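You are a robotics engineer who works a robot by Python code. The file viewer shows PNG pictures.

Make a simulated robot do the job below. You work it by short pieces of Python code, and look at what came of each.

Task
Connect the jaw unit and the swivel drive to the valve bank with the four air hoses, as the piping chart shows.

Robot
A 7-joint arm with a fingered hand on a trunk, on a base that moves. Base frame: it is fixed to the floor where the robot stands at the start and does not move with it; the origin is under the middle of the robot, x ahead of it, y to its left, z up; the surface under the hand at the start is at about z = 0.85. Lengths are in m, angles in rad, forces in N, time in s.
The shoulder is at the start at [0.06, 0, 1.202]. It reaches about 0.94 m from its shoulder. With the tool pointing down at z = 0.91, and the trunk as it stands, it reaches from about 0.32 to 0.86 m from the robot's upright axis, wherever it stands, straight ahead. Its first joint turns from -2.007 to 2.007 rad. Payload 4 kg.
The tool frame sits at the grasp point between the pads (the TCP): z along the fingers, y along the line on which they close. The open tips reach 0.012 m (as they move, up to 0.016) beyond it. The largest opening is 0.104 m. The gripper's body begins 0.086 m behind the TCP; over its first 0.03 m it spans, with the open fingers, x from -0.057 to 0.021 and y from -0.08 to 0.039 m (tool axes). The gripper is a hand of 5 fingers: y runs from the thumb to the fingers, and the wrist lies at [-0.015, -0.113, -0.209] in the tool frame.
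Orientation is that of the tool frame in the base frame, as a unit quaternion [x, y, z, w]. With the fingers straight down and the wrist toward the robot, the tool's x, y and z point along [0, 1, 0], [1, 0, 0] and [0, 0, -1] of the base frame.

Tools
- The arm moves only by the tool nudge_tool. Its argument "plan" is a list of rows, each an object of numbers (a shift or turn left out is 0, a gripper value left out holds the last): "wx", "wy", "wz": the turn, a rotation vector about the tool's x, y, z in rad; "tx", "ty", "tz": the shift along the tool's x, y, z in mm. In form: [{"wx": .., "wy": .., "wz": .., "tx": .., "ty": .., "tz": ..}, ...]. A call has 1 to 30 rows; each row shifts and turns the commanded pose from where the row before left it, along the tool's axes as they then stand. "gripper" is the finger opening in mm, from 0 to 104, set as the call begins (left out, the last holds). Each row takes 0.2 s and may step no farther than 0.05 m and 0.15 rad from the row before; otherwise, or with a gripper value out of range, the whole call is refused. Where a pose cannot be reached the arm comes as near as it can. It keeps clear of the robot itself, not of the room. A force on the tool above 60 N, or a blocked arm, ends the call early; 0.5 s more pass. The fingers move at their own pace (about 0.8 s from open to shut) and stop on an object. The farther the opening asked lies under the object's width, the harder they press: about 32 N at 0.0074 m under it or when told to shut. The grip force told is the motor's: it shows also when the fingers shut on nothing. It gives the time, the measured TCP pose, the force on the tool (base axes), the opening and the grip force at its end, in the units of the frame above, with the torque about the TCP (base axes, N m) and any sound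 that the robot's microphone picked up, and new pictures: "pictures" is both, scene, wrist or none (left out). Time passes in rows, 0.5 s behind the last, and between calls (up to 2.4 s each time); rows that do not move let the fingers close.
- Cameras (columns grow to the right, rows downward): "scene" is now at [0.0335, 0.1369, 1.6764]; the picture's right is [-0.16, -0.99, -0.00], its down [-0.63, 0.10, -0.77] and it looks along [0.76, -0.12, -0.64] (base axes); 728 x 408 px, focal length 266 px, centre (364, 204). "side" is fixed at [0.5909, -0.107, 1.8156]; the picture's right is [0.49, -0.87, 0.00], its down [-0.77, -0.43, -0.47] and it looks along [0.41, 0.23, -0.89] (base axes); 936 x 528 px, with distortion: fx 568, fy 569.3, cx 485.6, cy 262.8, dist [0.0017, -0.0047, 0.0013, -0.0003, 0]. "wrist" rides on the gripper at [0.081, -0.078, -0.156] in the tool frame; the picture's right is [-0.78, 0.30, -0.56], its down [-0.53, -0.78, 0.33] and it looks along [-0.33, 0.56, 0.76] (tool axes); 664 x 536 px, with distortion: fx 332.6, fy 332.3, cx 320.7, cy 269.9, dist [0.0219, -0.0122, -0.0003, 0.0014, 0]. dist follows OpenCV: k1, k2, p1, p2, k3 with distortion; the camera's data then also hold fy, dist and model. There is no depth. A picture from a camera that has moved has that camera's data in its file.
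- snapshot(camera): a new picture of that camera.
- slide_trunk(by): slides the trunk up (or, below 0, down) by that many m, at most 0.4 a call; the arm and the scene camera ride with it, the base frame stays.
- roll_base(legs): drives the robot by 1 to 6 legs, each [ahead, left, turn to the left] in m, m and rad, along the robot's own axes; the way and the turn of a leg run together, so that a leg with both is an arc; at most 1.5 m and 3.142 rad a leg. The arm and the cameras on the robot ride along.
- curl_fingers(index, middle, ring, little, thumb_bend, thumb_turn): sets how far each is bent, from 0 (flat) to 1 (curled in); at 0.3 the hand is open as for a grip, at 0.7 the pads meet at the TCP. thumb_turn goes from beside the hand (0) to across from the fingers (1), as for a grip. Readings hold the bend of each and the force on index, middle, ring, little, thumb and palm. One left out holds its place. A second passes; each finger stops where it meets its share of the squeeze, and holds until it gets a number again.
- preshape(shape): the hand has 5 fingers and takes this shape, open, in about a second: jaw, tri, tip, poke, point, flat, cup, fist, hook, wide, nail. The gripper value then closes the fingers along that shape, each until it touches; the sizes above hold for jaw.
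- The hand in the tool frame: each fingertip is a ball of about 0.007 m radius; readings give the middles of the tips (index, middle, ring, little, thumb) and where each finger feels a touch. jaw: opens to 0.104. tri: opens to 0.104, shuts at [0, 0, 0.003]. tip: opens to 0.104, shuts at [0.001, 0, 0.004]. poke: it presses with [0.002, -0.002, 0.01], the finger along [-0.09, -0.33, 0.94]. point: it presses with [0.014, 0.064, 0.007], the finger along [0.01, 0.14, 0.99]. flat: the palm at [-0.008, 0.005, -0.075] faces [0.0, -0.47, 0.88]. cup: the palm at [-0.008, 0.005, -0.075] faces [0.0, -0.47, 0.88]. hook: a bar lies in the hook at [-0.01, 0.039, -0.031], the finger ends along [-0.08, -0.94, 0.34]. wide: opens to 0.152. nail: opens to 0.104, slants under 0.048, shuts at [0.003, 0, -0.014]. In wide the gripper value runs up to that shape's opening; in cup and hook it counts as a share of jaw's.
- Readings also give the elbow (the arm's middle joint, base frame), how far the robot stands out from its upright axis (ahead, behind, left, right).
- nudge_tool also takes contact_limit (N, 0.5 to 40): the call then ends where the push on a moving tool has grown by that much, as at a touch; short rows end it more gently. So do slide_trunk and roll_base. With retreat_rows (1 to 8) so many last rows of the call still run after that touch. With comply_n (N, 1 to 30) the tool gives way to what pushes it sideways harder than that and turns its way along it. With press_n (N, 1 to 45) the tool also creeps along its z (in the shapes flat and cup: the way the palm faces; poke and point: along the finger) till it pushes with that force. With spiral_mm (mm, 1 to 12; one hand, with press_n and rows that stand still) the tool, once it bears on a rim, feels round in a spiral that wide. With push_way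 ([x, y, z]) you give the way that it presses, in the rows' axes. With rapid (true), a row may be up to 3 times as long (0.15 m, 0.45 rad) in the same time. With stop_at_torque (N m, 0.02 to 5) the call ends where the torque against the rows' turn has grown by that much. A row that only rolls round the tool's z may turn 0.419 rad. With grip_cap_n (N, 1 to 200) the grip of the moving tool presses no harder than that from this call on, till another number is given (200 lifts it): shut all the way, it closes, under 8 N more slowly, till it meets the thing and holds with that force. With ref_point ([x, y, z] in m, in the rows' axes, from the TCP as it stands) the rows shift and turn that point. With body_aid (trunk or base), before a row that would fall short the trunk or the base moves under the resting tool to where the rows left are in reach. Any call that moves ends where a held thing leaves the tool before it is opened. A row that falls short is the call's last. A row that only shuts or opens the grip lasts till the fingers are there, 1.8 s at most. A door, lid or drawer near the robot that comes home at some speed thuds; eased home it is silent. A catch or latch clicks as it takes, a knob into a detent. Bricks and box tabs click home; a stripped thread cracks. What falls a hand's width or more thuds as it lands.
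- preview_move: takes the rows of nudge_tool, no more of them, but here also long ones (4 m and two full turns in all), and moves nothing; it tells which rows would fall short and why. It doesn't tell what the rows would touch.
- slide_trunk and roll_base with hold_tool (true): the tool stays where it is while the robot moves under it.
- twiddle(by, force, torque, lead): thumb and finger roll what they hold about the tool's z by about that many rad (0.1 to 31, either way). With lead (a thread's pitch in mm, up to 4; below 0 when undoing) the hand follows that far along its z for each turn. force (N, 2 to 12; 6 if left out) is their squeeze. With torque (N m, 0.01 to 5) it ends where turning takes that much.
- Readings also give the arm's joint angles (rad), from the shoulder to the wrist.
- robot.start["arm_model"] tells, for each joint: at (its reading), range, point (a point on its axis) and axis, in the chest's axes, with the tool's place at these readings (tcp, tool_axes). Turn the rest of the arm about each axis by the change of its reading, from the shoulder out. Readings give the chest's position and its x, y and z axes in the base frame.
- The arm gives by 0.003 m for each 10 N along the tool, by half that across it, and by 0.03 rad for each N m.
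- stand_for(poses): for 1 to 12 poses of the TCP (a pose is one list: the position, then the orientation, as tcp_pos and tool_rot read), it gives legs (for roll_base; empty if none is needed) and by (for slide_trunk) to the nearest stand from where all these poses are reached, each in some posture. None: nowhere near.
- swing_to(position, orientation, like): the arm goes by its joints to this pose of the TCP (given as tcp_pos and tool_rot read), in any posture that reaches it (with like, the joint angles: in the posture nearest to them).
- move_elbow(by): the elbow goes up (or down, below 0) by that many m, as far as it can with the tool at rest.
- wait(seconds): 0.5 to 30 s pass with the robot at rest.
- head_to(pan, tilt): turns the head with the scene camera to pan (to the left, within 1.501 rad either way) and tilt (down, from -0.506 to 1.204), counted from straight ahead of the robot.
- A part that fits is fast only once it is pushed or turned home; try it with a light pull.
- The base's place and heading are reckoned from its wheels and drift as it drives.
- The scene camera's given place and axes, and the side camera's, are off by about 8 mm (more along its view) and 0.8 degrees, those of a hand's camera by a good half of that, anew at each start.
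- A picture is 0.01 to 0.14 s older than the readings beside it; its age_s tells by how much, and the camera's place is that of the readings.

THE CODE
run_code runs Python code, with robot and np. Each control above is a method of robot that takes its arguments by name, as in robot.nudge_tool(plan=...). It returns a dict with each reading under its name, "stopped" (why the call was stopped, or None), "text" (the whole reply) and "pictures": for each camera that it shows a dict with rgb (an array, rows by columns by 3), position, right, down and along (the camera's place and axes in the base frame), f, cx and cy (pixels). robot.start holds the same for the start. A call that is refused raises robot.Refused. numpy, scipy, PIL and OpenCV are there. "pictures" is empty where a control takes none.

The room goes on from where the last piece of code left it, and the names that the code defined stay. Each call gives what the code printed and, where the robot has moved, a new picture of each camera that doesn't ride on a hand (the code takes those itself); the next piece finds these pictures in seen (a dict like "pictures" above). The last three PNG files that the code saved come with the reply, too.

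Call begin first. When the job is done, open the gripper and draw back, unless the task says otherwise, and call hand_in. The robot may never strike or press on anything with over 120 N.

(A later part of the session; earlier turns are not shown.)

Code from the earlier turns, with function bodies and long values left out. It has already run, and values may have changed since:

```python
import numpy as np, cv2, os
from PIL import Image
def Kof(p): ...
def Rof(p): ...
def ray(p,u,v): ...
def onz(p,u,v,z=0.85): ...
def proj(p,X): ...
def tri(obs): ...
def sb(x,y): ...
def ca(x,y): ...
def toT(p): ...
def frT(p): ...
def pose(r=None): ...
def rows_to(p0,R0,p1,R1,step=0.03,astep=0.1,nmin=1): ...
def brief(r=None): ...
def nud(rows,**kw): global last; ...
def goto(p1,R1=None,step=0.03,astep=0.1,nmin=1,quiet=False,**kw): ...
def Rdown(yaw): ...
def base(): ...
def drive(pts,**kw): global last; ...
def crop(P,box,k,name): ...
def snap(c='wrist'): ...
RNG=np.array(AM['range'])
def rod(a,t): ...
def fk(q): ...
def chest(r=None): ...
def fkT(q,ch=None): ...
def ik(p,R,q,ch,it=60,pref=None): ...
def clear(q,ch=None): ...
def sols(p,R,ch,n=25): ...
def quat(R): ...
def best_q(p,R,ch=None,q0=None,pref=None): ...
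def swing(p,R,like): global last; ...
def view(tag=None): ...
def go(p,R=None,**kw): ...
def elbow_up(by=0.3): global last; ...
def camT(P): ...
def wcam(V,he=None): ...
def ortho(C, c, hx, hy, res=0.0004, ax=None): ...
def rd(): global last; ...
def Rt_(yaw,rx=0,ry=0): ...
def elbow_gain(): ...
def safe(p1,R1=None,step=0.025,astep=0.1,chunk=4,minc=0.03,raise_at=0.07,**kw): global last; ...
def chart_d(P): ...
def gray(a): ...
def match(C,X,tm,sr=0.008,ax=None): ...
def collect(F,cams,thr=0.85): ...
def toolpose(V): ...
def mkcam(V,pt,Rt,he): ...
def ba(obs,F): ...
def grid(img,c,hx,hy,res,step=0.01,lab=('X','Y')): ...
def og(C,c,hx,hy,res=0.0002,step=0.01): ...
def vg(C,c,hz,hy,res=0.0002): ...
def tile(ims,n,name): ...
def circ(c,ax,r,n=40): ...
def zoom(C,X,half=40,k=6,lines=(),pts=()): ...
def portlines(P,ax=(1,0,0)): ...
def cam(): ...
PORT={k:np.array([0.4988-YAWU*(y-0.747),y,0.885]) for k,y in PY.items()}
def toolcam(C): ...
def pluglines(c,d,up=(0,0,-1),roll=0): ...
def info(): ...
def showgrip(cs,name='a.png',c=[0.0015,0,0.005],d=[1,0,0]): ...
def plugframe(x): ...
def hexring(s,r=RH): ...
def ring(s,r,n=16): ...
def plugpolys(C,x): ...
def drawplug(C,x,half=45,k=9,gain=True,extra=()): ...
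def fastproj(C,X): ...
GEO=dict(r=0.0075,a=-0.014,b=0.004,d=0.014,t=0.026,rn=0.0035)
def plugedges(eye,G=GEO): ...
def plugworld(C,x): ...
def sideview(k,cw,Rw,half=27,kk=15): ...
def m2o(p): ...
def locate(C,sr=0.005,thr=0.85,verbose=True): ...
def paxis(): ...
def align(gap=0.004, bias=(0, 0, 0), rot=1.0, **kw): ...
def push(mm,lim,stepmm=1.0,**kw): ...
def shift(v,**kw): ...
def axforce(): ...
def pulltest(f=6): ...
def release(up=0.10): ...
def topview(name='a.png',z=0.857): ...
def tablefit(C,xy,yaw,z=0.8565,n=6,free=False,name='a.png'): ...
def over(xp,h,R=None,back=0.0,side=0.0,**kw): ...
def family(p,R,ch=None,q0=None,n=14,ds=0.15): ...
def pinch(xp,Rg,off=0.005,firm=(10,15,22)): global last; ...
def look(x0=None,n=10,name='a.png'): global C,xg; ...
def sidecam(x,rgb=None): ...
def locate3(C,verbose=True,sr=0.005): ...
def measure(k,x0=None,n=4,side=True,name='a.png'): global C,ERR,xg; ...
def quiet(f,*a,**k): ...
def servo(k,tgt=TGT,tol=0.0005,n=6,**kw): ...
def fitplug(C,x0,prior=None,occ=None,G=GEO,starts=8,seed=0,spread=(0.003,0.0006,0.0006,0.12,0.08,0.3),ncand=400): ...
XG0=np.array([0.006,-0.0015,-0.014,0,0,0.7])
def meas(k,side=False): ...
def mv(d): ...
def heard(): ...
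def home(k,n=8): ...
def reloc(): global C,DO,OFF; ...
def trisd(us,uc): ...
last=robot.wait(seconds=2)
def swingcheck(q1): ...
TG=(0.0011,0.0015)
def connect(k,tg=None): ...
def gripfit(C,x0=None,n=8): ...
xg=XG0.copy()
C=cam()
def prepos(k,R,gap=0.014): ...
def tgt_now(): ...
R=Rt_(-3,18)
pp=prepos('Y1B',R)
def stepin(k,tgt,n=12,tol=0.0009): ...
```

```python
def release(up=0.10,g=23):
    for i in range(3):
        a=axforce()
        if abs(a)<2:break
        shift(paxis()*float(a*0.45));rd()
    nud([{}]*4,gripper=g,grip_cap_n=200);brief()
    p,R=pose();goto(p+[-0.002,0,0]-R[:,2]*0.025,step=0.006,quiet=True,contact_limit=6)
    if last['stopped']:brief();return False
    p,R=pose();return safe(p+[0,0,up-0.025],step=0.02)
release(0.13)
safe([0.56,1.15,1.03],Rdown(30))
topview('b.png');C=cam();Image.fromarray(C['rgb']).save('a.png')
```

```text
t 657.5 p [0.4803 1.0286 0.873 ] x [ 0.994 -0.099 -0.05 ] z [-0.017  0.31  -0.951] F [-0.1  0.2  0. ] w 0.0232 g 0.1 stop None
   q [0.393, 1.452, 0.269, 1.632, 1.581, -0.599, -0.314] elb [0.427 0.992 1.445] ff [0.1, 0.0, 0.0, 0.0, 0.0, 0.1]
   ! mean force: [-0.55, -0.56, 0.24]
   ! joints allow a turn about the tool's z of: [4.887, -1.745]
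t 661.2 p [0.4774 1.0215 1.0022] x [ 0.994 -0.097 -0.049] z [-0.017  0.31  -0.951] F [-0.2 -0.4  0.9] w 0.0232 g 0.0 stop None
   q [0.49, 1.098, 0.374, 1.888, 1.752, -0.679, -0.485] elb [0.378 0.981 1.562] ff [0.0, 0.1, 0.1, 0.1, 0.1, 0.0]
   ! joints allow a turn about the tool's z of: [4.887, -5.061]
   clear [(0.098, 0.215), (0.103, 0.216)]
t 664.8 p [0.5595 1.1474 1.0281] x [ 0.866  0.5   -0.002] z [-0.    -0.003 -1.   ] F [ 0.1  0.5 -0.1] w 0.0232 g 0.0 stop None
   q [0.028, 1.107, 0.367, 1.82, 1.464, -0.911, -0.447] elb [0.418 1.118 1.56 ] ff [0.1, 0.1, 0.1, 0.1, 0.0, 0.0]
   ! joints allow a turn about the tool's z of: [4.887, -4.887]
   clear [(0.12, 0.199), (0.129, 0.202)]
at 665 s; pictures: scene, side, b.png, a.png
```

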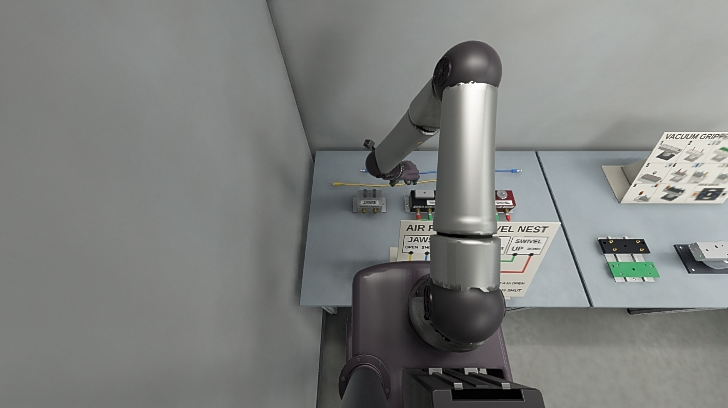

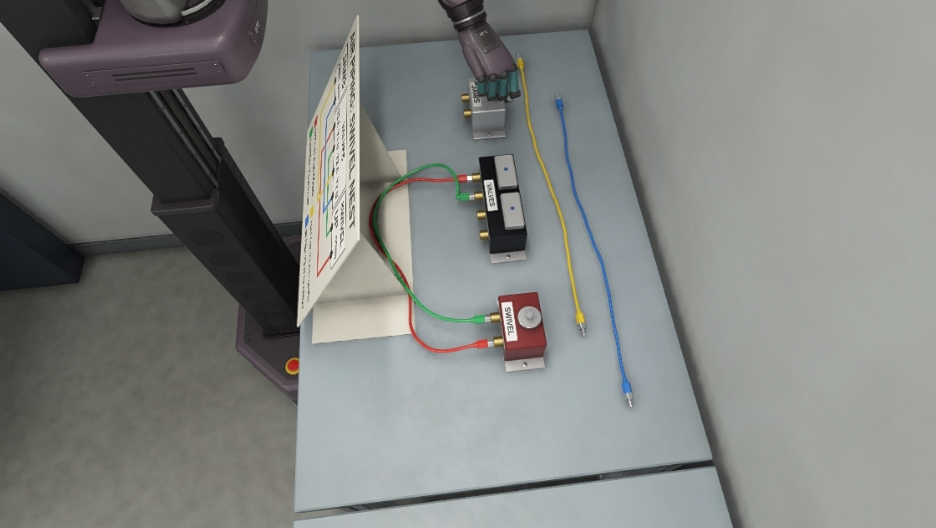

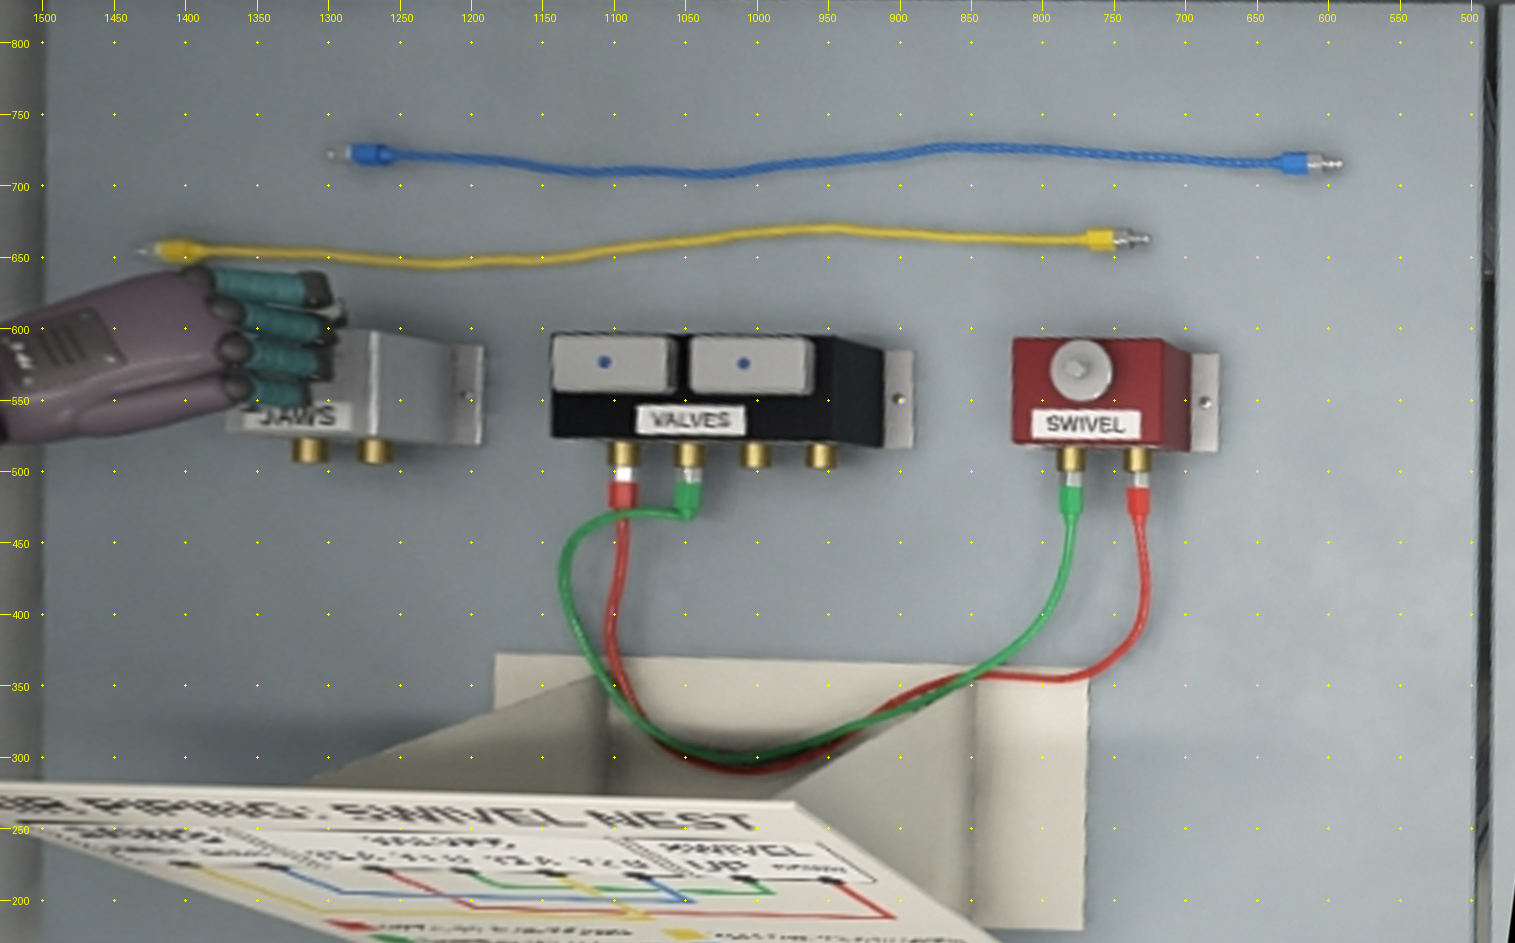

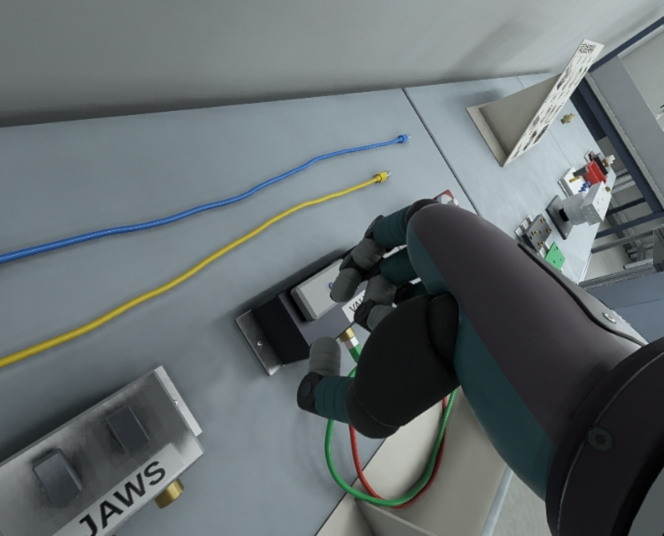

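```python
import inspect
topview('top.png')
Image.fromarray(snap('side')['rgb']).save('side.png')
Image.fromarray(snap('scene')['rgb']).save('scene.png')
```

```text
at 665 s; pictures: top.png, side.png, scene.png
```

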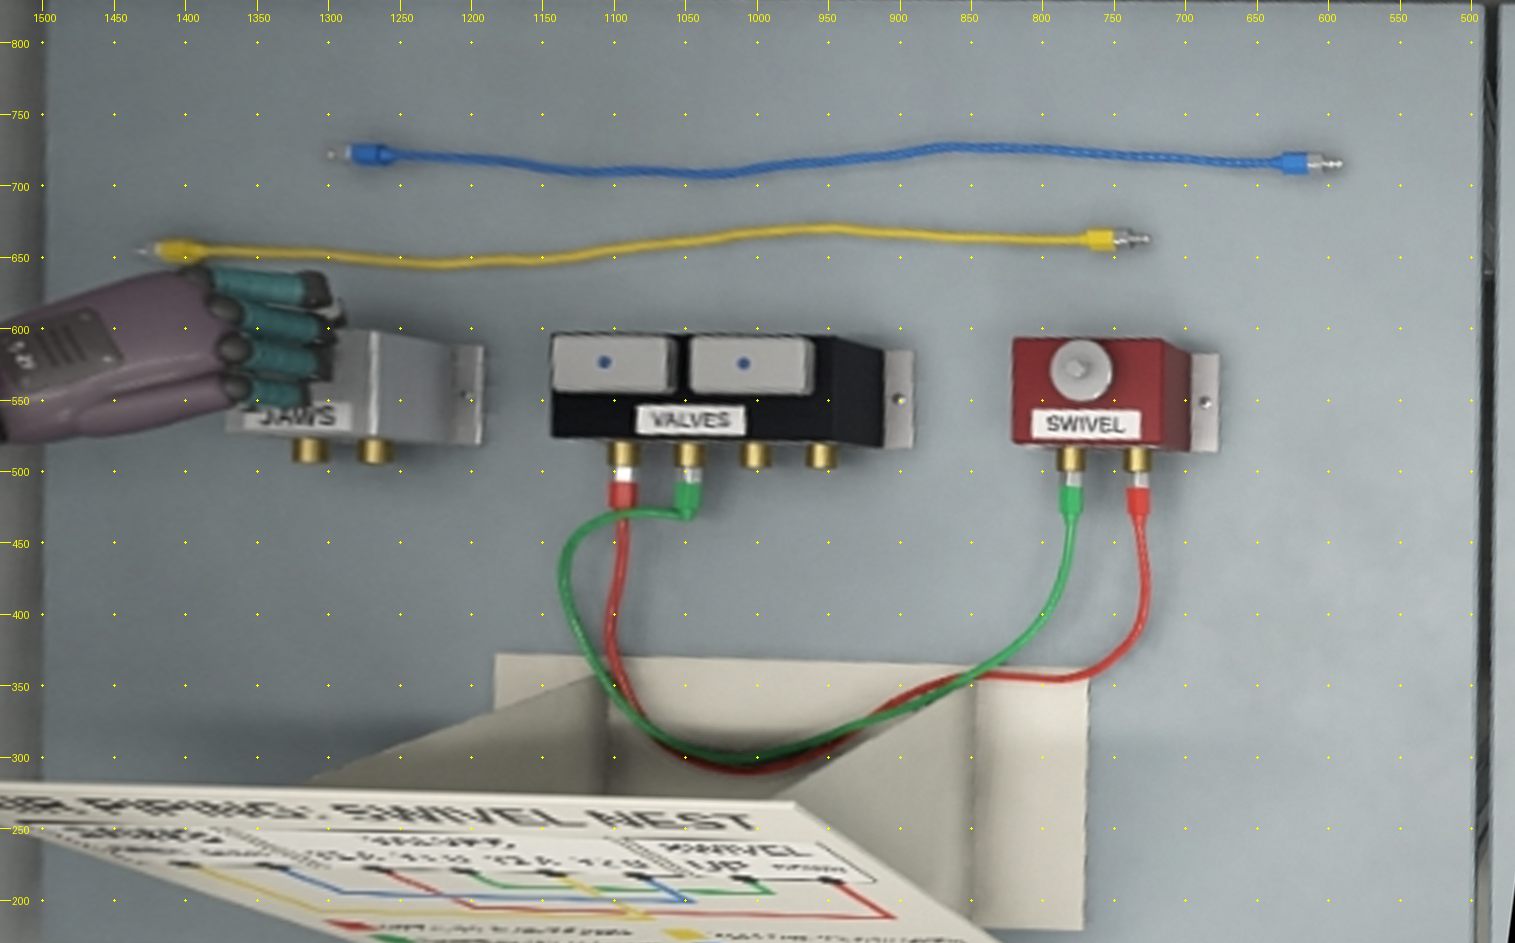

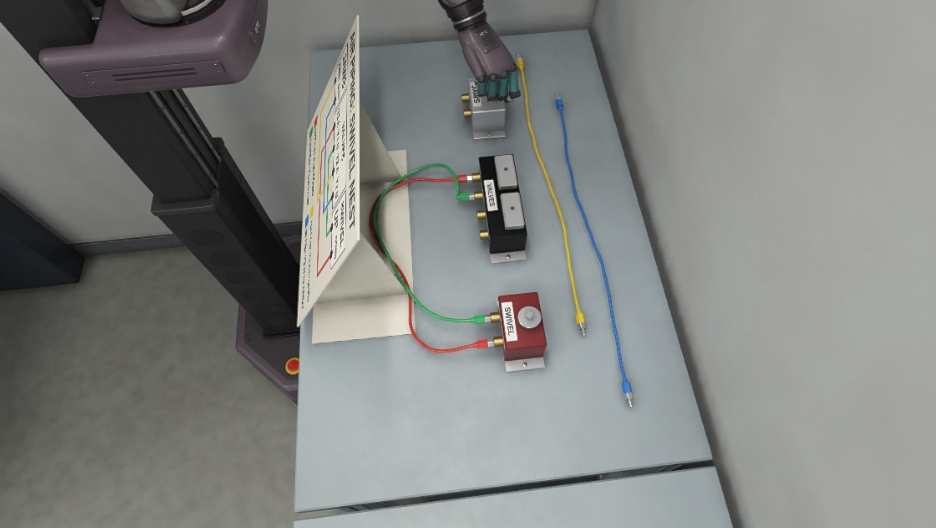

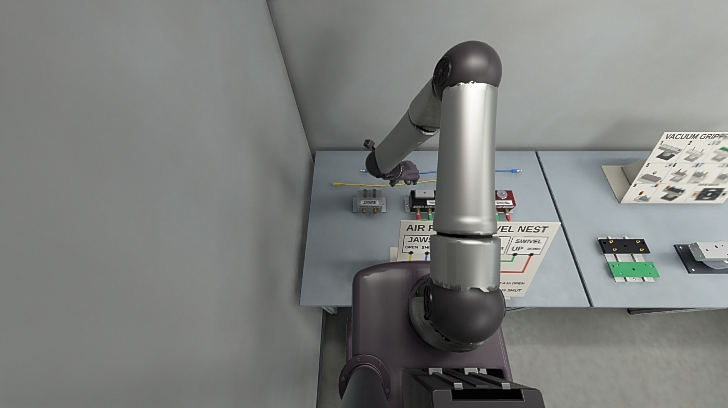

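```python
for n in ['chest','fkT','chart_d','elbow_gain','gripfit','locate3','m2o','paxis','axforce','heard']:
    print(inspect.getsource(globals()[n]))
brief();print(chest(),RNG,XG0,TG,last['trunk travel'] if 'trunk travel' in last else '')
print(last['text'])
```

```text
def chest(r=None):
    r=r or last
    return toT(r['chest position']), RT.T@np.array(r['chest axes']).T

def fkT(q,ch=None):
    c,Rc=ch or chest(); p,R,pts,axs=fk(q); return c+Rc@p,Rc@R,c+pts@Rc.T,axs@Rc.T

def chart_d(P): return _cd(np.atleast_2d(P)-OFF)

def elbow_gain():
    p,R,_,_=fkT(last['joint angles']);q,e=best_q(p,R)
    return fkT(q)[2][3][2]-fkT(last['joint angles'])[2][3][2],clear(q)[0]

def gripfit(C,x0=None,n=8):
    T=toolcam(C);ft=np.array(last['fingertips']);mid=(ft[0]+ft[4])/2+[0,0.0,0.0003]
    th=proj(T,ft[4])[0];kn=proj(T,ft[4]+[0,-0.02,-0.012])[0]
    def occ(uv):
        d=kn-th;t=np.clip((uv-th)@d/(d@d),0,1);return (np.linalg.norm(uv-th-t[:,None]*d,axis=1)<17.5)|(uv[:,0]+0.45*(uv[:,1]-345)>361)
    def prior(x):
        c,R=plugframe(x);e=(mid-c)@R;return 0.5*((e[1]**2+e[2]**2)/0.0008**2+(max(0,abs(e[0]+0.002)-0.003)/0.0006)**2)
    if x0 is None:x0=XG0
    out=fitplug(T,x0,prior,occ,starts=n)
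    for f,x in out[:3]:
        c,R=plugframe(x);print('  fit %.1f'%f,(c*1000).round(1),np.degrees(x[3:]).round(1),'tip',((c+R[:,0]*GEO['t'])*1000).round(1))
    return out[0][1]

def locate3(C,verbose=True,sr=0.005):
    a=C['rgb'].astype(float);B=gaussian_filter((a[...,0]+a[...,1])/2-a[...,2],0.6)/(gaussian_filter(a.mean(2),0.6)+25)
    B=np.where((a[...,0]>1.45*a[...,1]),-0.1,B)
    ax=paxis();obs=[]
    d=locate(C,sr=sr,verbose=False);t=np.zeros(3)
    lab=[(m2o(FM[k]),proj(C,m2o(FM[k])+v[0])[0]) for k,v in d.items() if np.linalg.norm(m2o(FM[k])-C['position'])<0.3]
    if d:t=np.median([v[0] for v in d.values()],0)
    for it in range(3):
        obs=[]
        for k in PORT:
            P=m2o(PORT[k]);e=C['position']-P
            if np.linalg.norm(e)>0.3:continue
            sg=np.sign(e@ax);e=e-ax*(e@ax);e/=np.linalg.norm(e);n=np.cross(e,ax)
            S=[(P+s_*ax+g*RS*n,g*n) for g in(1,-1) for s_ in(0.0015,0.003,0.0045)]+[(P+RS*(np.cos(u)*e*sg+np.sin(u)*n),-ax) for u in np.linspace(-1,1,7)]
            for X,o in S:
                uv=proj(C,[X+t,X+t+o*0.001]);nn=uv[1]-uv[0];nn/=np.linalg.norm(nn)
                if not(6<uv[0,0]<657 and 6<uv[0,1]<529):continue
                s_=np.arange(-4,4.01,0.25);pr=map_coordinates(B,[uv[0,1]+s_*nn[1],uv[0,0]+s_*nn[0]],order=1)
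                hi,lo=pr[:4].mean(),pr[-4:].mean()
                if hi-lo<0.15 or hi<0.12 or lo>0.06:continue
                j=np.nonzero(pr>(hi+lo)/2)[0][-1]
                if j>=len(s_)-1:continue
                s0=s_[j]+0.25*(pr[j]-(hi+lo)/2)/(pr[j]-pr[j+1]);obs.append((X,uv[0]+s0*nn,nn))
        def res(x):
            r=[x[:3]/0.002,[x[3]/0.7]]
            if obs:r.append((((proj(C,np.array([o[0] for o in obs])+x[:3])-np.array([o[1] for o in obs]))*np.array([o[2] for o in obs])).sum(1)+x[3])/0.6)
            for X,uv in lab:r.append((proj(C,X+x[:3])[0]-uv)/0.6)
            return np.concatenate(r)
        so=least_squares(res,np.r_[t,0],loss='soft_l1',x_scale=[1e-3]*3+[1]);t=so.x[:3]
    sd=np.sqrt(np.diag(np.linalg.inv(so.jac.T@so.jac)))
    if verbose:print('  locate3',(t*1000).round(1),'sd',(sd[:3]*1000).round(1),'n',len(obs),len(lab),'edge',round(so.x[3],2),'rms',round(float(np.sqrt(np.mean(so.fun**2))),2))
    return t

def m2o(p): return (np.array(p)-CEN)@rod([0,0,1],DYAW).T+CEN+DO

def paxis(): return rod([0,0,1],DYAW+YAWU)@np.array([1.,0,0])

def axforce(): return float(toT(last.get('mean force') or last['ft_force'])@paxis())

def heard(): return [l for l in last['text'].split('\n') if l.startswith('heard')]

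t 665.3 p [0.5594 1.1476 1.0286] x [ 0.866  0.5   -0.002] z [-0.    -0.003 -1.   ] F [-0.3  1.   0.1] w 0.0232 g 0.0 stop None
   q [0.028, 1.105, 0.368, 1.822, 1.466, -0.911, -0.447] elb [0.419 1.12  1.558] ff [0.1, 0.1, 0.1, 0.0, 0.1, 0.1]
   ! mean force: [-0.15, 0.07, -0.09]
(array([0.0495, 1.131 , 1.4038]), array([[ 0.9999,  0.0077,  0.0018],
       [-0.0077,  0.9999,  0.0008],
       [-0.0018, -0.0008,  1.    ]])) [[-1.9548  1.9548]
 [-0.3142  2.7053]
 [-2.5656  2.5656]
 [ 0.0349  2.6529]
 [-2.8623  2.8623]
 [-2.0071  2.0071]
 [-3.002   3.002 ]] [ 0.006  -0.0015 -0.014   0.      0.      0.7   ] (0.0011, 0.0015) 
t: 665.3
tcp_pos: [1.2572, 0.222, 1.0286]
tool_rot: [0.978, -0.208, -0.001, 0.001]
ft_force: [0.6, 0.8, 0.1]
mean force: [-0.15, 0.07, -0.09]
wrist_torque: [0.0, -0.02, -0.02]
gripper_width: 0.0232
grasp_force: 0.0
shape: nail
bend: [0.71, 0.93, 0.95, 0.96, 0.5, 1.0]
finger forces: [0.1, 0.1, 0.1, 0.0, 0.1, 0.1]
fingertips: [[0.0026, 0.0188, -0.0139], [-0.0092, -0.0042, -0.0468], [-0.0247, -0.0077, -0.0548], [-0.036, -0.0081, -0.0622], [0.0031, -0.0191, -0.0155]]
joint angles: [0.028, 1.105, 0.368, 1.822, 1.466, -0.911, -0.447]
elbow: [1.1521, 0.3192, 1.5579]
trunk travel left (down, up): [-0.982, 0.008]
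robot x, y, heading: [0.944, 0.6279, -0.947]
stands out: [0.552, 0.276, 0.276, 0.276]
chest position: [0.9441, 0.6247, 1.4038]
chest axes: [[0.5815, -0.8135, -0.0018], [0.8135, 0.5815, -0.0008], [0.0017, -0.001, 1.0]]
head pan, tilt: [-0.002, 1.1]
at 665 s; pictures: none, as the robot has not moved
```

```python
np.set_printoptions(suppress=True,precision=4,linewidth=200)
def chk(p,R,by=None,q0=None,tag=''):
    ch=chest()
    if by is not None: ch=(np.array([ch[0][0],by,ch[0][2]]),ch[1])
    q,e=best_q(p,R,ch,q0=q0);_,_,pts,_=fkT(q,ch)
    print(tag,np.array(p).round(3),'e %.4f'%e,'q',q.round(2),'clear',clear(q,ch),'elb',pts[3].round(2),'wr',pts[5].round(2));return q
q=chk([0.653,1.40,0.95],Rdown(90),tag='far')
q=chk([0.653,1.40,0.87],Rdown(90),q0=q,tag='far')
q=chk([0.65,1.2,1.2],Rdown(70),q0=q)
q=chk([0.62,1.0,1.45],Rdown(40),q0=q)
q=chk([0.6,0.95,1.6],Rdown(30),q0=q)
q=chk([0.5,1.15,1.6],Rdown(30),q0=q)
q=chk([0.42,1.33,1.6],Rdown(45),q0=q)
q=chk([0.42,1.33,1.5],Rdown(45),q0=q)
q=chk([0.43,1.15,1.4],Rdown(20),q0=q)
q=chk([0.45,1.0,1.27],Rdown(0),q0=q)
q1=chk([0.47,0.9,1.1],Rdown(0),q0=q)
q=chk([0.465,0.984,0.90],Rt_(0,18),q0=q1,tag='Y2A')
q=chk([0.465,0.939,0.90],Rt_(0,18),q0=q1,tag='Y2B')
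q=chk([0.465,0.984,0.90],Rt_(0,18),by=0.88,q0=q1,tag='Y2A.88')
q=chk([0.465,0.939,0.90],Rt_(0,18),by=0.88,q0=q1,tag='Y2B.88')
for x,y,yw in[(0.42,1.39,90),(0.35,1.39,90),(0.3,1.4,100),(0.42,1.39,60),(0.42,1.35,90)]:
    q=chk([x,y,0.87],Rdown(yw),tag='pick%d'%yw)
q=chk([0.465,1.288,0.90],Rt_(0,0),tag='OPEN')
q=chk([0.465,1.243,0.90],Rt_(0,18),tag='SHUT')
```

```text
far [0.653 1.4   0.95 ] e 0.0000 q [-0.54  1.37  0.01  1.3   1.24 -0.33 -0.79] clear (0.194, 0.045) elb [0.41 1.3  1.47] wr [0.54 1.38 1.16]
far [0.653 1.4   0.87 ] e 0.0000 q [-0.54  1.59  0.01  1.1   1.18 -0.34 -0.72] clear (0.152, 0.045) elb [0.41 1.31 1.4 ] wr [0.54 1.38 1.08]
 [0.65 1.2  1.2 ] e 0.0000 q [-0.23  0.67 -0.01  1.78  1.93 -0.34 -1.48] clear (0.243, 0.125) elb [0.32 1.18 1.68] wr [0.54 1.22 1.41]
 [0.62 1.   1.45] e 0.0001 q [ 0.18  0.26  0.08  1.55  2.57 -0.91 -2.13] clear (0.243, 0.155) elb [0.2  1.11 1.74] wr [0.54 1.08 1.66]
 [0.6  0.95 1.6 ] e 0.0000 q [ 0.25  0.25  0.06  1.13  2.65 -1.33 -2.28] clear (0.243, 0.162) elb [0.19 1.11 1.74] wr [0.53 1.04 1.81]
 [0.5  1.15 1.6 ] e 0.0000 q [-0.08 -0.02  0.25  1.43  2.52 -1.58 -1.83] clear (0.243, 0.262) elb [0.1  1.13 1.75] wr [0.43 1.24 1.81]
 [0.42 1.33 1.6 ] e 0.0000 q [-0.34  0.    0.55  1.41  2.48 -1.76 -1.59] clear (0.243, 0.078) elb [0.11 1.13 1.75] wr [0.33 1.4  1.81]
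 [0.42 1.33 1.5 ] e 0.0000 q [-0.34 -0.    0.55  1.7   2.5  -1.53 -1.42] clear (0.243, 0.078) elb [0.11 1.13 1.75] wr [0.33 1.4  1.71]
 [0.43 1.15 1.4 ] e 0.0000 q [-0.09 -0.08  0.32  2.07  2.49 -1.26 -1.27] clear (0.243, 0.264) elb [0.08 1.13 1.75] wr [0.38 1.25 1.61]
 [0.45 1.   1.27] e 0.0000 q [ 0.11  0.27  0.07  2.14  2.26 -0.91 -0.99] clear (0.149, 0.255) elb [0.2  1.12 1.74] wr [0.43 1.11 1.48]
 [0.47 0.9  1.1 ] e 0.0000 q [ 0.31  0.82 -0.01  2.    1.69 -0.61 -0.54] clear (0.092, 0.235) elb [0.35 1.05 1.64] wr [0.45 1.01 1.31]
Y2A [0.465 0.984 0.9  ] e 0.0000 q [ 0.29  1.34  0.01  1.75  1.41 -0.32 -0.14] clear (0.072, 0.24) elb [0.43 1.03 1.48] wr [0.45 1.03 1.13]
Y2B [0.465 0.939 0.9  ] e 0.0001 q [ 0.4   1.34 -0.    1.71  1.42 -0.3  -0.27] clear (0.07, 0.24) elb [0.42 1.   1.48] wr [0.45 0.98 1.13]
Y2A.88 [0.465 0.984 0.9  ] e 0.0000 q [-0.41  1.34  0.01  1.71  2.17 -0.38 -0.21] clear (0.07, 0.24) elb [0.42 1.01 1.48] wr [0.45 1.03 1.13]
Y2B.88 [0.465 0.939 0.9  ] e 0.0001 q [-0.29  1.34  0.01  1.76  1.97 -0.35 -0.12] clear (0.072, 0.24) elb [0.44 0.98 1.48] wr [0.45 0.98 1.13]
pick90 [0.42 1.39 0.87] e 0.0000 q [-0.89  1.5   0.    1.74  0.8  -0.72  0.11] clear (0.15, 0.055) elb [0.33 1.4  1.43] wr [0.31 1.37 1.08]
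pick90 [0.35 1.39 0.87] e 0.0000 q [-1.09  1.52  0.    1.83  0.88 -0.77  0.27] clear (0.147, 0.055) elb [0.27 1.44 1.42] wr [0.24 1.37 1.08]
pick100 [0.3  1.4  0.87] e 0.0001 q [-1.23  1.54  0.    1.89  0.8  -0.83  0.35] clear (0.145, 0.04) elb [0.23 1.46 1.41] wr [0.19 1.37 1.08]
pick60 [0.42 1.39 0.87] e 0.0000 q [-0.98  1.5   0.01  1.59  1.56 -0.65 -0.08] clear (0.2, 0.022) elb [0.31 1.42 1.43] wr [0.31 1.43 1.08]
pick90 [0.42 1.35 0.87] e 0.0000 q [-0.8   1.51  0.01  1.81  0.66 -0.79  0.18] clear (0.111, 0.095) elb [0.35 1.38 1.42] wr [0.31 1.33 1.08]
OPEN [0.465 1.288 0.9  ] e 0.0000 q [-0.67  1.44  0.01  1.44  2.43 -0.83 -0.27] clear (0.176, 0.114) elb [0.38 1.35 1.45] wr [0.45 1.4  1.11]
SHUT [0.465 1.243 0.9  ] e 0.0000 q [-0.43  1.34  0.01  1.7   2.2  -0.39 -0.23] clear (0.106, 0.229) elb [0.42 1.27 1.48] wr [0.45 1.29 1.13]
at 665 s; pictures: none, as the robot has not moved
```

```python
ok=safe([0.62,1.30,1.03],Rdown(75),minc=0.03)
if ok: ok=safe([0.650,1.385,0.96],Rdown(90),minc=0.03,contact_limit=8)
C=cam();Image.fromarray(C['rgb']).save('w.png')
Image.fromarray(og(C,[0.653,1.399,0.857],0.05,0.06)).save('o.png')
crop(snap('side'),(400,0,640,160),4,'s.png')
```

```text
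t 667.9 p [0.625  1.2989 1.0317] x [ 0.263  0.965 -0.005] z [-0.006 -0.004 -1.   ] F [-0.  -0.4 -0.1] w 0.0232 g 0.1 stop None
   q [-0.136, 1.143, 0.384, 1.662, 1.173, -0.674, -0.84] elb [0.424 1.17  1.548] ff [0.0, 0.0, 0.0, 0.0, 0.0, 0.0]
   ! joints allow a turn about the tool's z of: [5.411, -3.84]
   clear [(0.143, 0.183), (0.175, 0.124)]
t 673.6 p [0.6484 1.3879 0.9612] x [-0.002  1.    -0.004] z [-0.006 -0.004 -1.   ] F [0.3 0.3 0.1] w 0.0232 g 0.0 stop None
   q [-0.262, 1.379, 0.379, 1.365, 1.087, -0.562, -0.991] elb [0.439 1.214 1.47 ] ff [0.1, 0.1, 0.0, 0.0, 0.0, 0.0]
   ! joints allow a turn about the tool's z of: [1.745, -2.269]
   clear [(0.179, 0.091), (0.184, 0.056)]
at 674 s; pictures: scene, side, w.png, o.png, s.png
```

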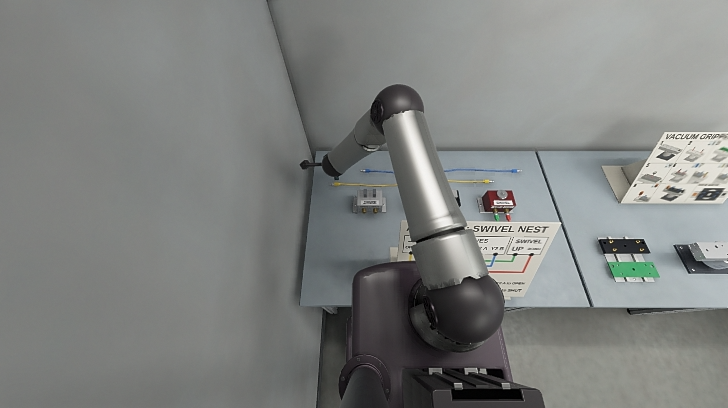

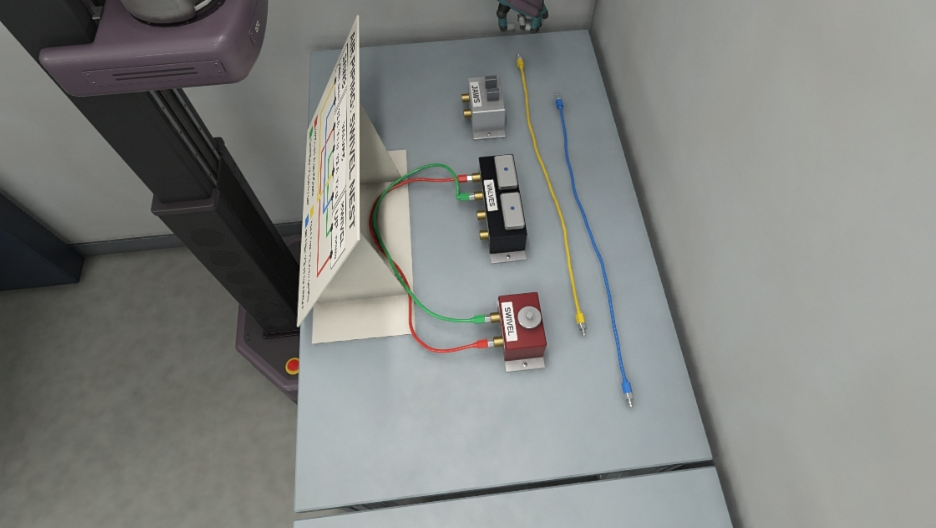

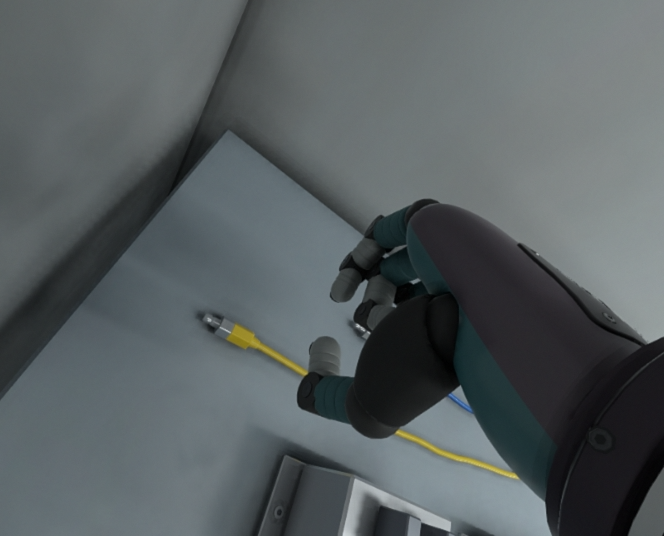

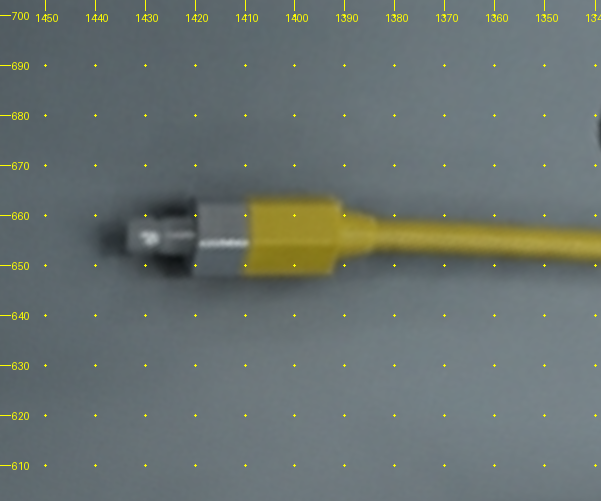

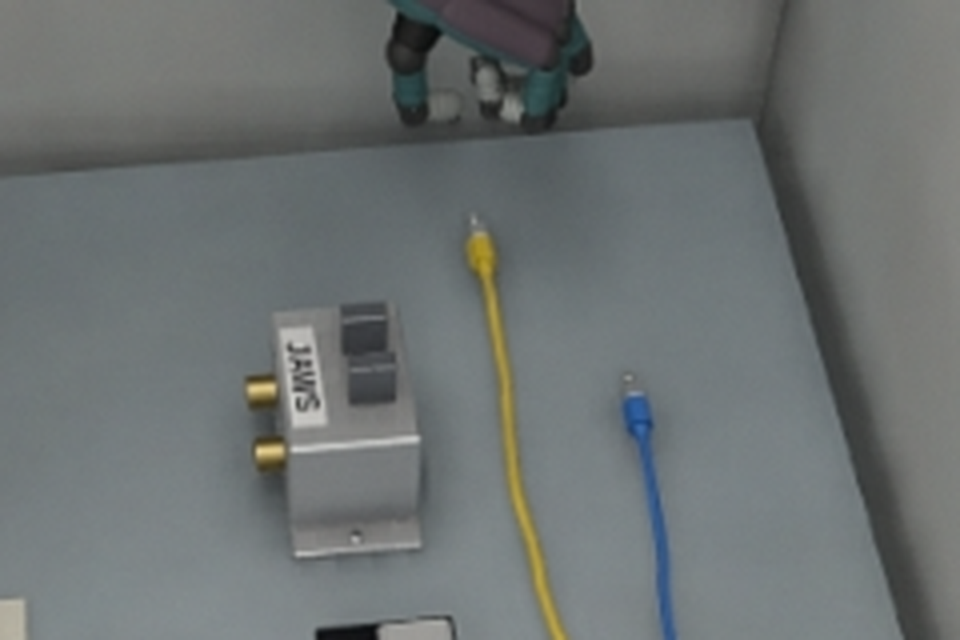

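```python
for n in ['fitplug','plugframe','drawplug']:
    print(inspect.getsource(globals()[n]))
import re
src=inspect.getsource(fitplug)
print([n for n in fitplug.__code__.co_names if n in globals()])
xp=tablefit(C,(0.6555,1.400),90)
```

```text
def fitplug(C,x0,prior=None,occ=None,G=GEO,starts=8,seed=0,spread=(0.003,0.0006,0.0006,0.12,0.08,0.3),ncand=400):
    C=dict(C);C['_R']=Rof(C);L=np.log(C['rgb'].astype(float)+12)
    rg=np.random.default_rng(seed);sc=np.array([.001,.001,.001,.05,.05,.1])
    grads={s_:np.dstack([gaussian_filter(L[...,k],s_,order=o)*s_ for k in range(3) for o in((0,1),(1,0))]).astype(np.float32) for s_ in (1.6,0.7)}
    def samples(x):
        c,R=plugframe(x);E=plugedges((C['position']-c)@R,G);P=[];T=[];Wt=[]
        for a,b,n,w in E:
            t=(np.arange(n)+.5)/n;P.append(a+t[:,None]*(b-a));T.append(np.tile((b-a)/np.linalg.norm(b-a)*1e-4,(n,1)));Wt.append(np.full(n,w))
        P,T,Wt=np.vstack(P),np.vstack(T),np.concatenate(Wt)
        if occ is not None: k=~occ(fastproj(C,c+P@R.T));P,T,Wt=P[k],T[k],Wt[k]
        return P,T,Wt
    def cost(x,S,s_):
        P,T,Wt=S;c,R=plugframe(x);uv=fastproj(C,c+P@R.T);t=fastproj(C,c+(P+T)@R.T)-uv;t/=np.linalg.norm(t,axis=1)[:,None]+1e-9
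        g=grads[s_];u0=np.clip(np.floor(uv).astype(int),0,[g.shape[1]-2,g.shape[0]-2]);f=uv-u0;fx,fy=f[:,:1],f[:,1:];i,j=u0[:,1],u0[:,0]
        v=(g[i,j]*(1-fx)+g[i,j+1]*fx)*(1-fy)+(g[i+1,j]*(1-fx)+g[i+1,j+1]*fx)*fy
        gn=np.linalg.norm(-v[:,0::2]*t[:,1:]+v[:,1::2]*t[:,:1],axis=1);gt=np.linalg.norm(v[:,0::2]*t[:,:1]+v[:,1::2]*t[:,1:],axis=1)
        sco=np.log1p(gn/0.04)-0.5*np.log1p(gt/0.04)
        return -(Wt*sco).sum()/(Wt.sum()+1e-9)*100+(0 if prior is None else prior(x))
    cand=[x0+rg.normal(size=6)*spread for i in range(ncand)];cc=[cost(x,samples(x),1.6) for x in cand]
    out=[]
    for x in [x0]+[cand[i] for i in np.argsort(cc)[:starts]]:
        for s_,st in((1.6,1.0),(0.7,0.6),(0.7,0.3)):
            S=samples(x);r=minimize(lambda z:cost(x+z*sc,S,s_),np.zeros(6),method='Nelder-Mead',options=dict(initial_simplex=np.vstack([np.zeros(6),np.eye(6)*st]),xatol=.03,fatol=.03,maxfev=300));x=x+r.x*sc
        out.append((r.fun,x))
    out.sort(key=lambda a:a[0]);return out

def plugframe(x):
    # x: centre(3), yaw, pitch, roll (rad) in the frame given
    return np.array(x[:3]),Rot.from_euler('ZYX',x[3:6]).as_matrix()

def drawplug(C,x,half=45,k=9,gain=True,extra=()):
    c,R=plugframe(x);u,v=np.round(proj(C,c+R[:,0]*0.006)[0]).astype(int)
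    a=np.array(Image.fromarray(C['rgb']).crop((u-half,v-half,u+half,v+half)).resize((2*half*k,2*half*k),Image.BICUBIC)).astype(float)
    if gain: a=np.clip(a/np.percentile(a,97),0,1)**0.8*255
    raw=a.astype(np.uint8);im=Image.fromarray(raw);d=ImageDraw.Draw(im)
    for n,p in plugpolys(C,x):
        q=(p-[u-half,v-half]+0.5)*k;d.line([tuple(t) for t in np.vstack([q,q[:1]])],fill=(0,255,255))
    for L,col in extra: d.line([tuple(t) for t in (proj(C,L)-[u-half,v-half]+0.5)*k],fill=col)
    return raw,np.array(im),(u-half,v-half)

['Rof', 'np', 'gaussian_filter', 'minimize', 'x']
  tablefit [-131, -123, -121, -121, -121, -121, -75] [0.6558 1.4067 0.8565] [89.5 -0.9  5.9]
at 674 s; pictures: a.png
```

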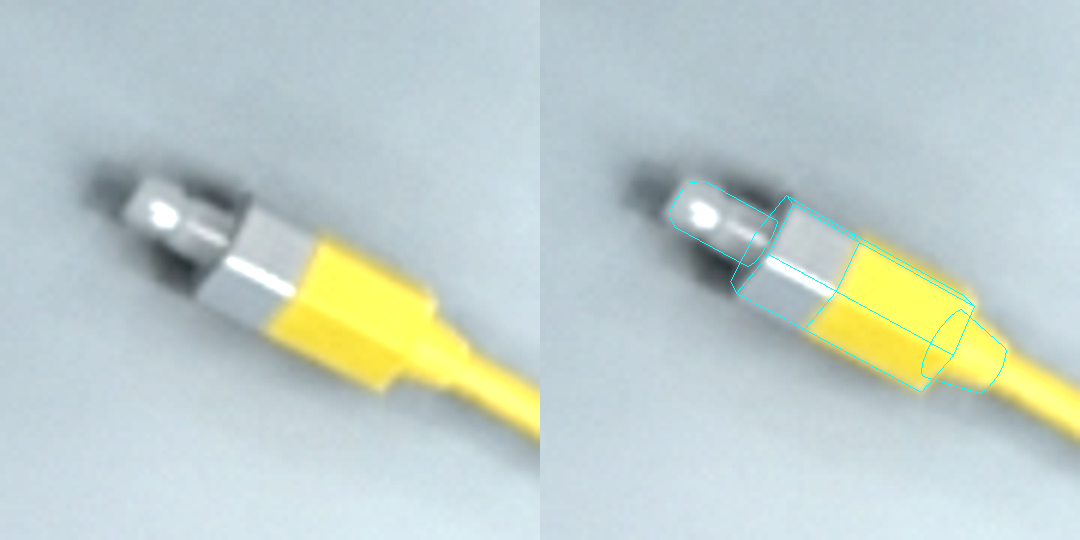

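```python
Rg=Rdown(np.degrees(xp[3]))
goto(xp[:3]-Rg@[0.005,0,-0.0135]+[0,0,0.02],Rg,step=0.015,gripper=26,contact_limit=6)
print(clear(last['joint angles']))
C=cam();xp=tablefit(C,xp[:2],np.degrees(xp[3]));Image.fromarray(C['rgb']).save('w.png')
```

```text
t 678.6 p [0.6575 1.4014 0.8622] x [0.006 1.    0.001] z [-0.002  0.001 -1.   ] F [-0.2  0.2 -0.8] w 0.0258 g 0.0 stop None
   q [-0.328, 1.655, 0.351, 1.068, 1.049, -0.529, -0.967] elb [0.436 1.24  1.376] ff [0.0, 0.0, 0.0, 0.0, 0.0, 0.0]
   ! joints allow a turn about the tool's z of: [1.047, -1.745]
(0.128, 0.043)
  tablefit [-142, -142, -142, -142, -142, -142, -133] [0.6564 1.4068 0.8566] [90.5 -1.5  5.9]
at 679 s; pictures: scene, side, a.png, w.png
```

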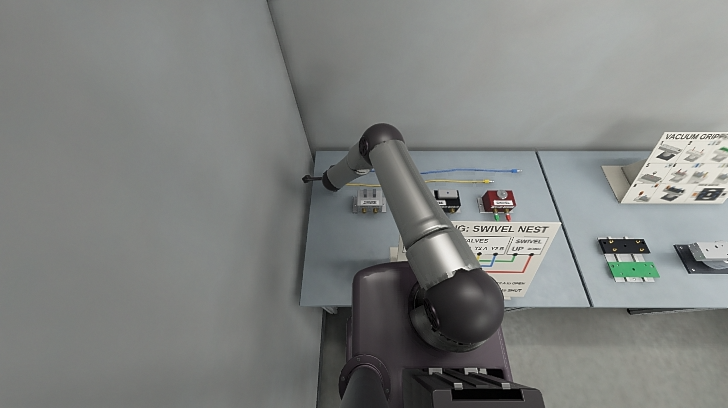

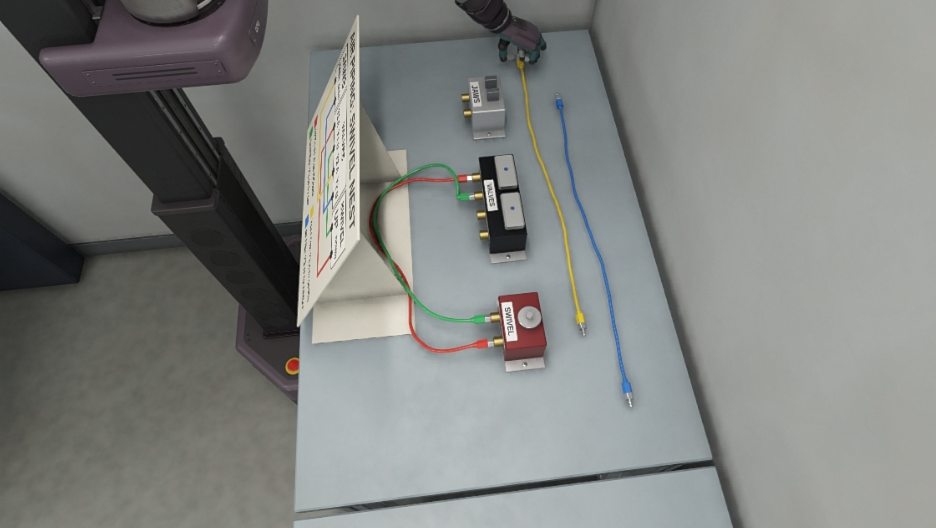

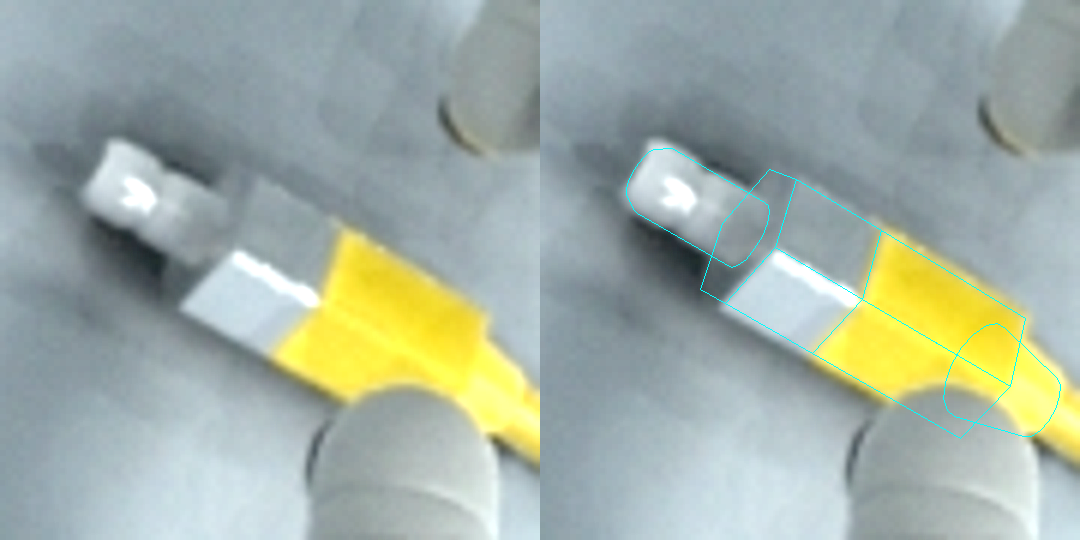

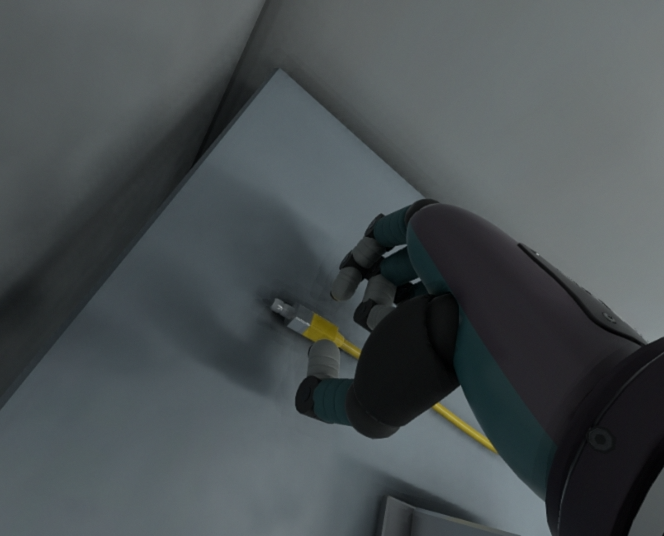

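```python
ok=pinch(xp,Rg);print(ok)
look(XG0)
```

```text
t 682.0 p [0.6566 1.3999 0.8432] x [ 0.015  1.    -0.001] z [ 0.008 -0.001 -1.   ] F [-1.  -0.   4.2] w 0.026 g 0.2 stop None
   q [-0.332, 1.707, 0.36, 1.016, 1.026, -0.538, -0.958] elb [0.435 1.242 1.353] ff [2.1, 0.0, 0.0, 0.1, 2.0, 0.0]
   ! mean force: [-0.45, -0.17, 1.7]
   ! touch: [[0.0066, 0.0144, -0.0074], -, -, -, [0.0012, -0.0215, -0.0069]]
   ! joints allow a turn about the tool's z of: [0.873, -1.571]
   tips [[0.0012, 0.0194, -0.0138], [-0.0097, -0.0028, -0.0473], [0.0012, -0.0217, -0.0157]] touch [[0.0066, 0.0144, -0.0074], None, None, None, [0.0012, -0.0215, -0.0069]]
t 683.8 p [0.6563 1.401  0.8431] x [ 0.015  1.    -0.001] z [ 0.008 -0.001 -1.   ] F [-0.1  0.6  3.8] w 0.0122 g 5.0 stop None
   q [-0.332, 1.707, 0.361, 1.016, 1.026, -0.538, -0.958] elb [0.435 1.242 1.353] ff [6.3, 0.0, 0.1, 0.1, 6.0, 0.1]
   ! mean force: [0.02, -0.13, 3.12]
   ! touch: [[0.0043, 0.0087, -0.012], -, -, -, [0.0031, -0.0092, -0.0132]]
   ! joints allow a turn about the tool's z of: [0.873, -1.571]
   tips [[0.0035, 0.0114, -0.0141], [-0.0089, -0.0034, -0.0555], [0.0028, -0.0138, -0.0154]] touch [[0.0043, 0.0087, -0.012], None, None, None, [0.0031, -0.0092, -0.0132]]
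t 688.3 p [0.6563 1.4005 0.857 ] x [0.015 1.    0.   ] z [ 0.006  0.    -1.   ] F [ 0.   0.  -0.4] w 0.0074 g 22.0 stop None
   q [-0.325, 1.665, 0.363, 1.065, 1.03, -0.546, -0.955] elb [0.436 1.238 1.368] ff [19.7, 0.0, 0.0, 0.1, 19.6, 0.0]
   ! mean force: [0.03, -0.09, -0.29]
   ! touch: [[0.0026, 0.0059, -0.0138], -, -, -, [0.0022, -0.0079, -0.0143]]
   ! joints allow a turn about the tool's z of: [1.047, -1.745]
   tips [[0.0039, 0.01, -0.014], [-0.0092, -0.0017, -0.0581], [0.0024, -0.0127, -0.0143]] touch [[0.0026, 0.0059, -0.0138], None, None, None, [0.0022, -0.0079, -0.0143]]
True
  fit -123.5 [  6.7  -2.2 -13.9] [-8.4  4.9 46.6] tip [ 32.4  -5.9 -16.1]
  fit -123.5 [  6.7  -2.2 -13.8] [-8.3  4.9 46.7] tip [ 32.4  -5.9 -16. ]
  fit -123.4 [  6.6  -2.1 -13.7] [-8.3  4.9 46.6] tip [ 32.3  -5.8 -15.9]
at 689 s; pictures: scene, side, a.png
```

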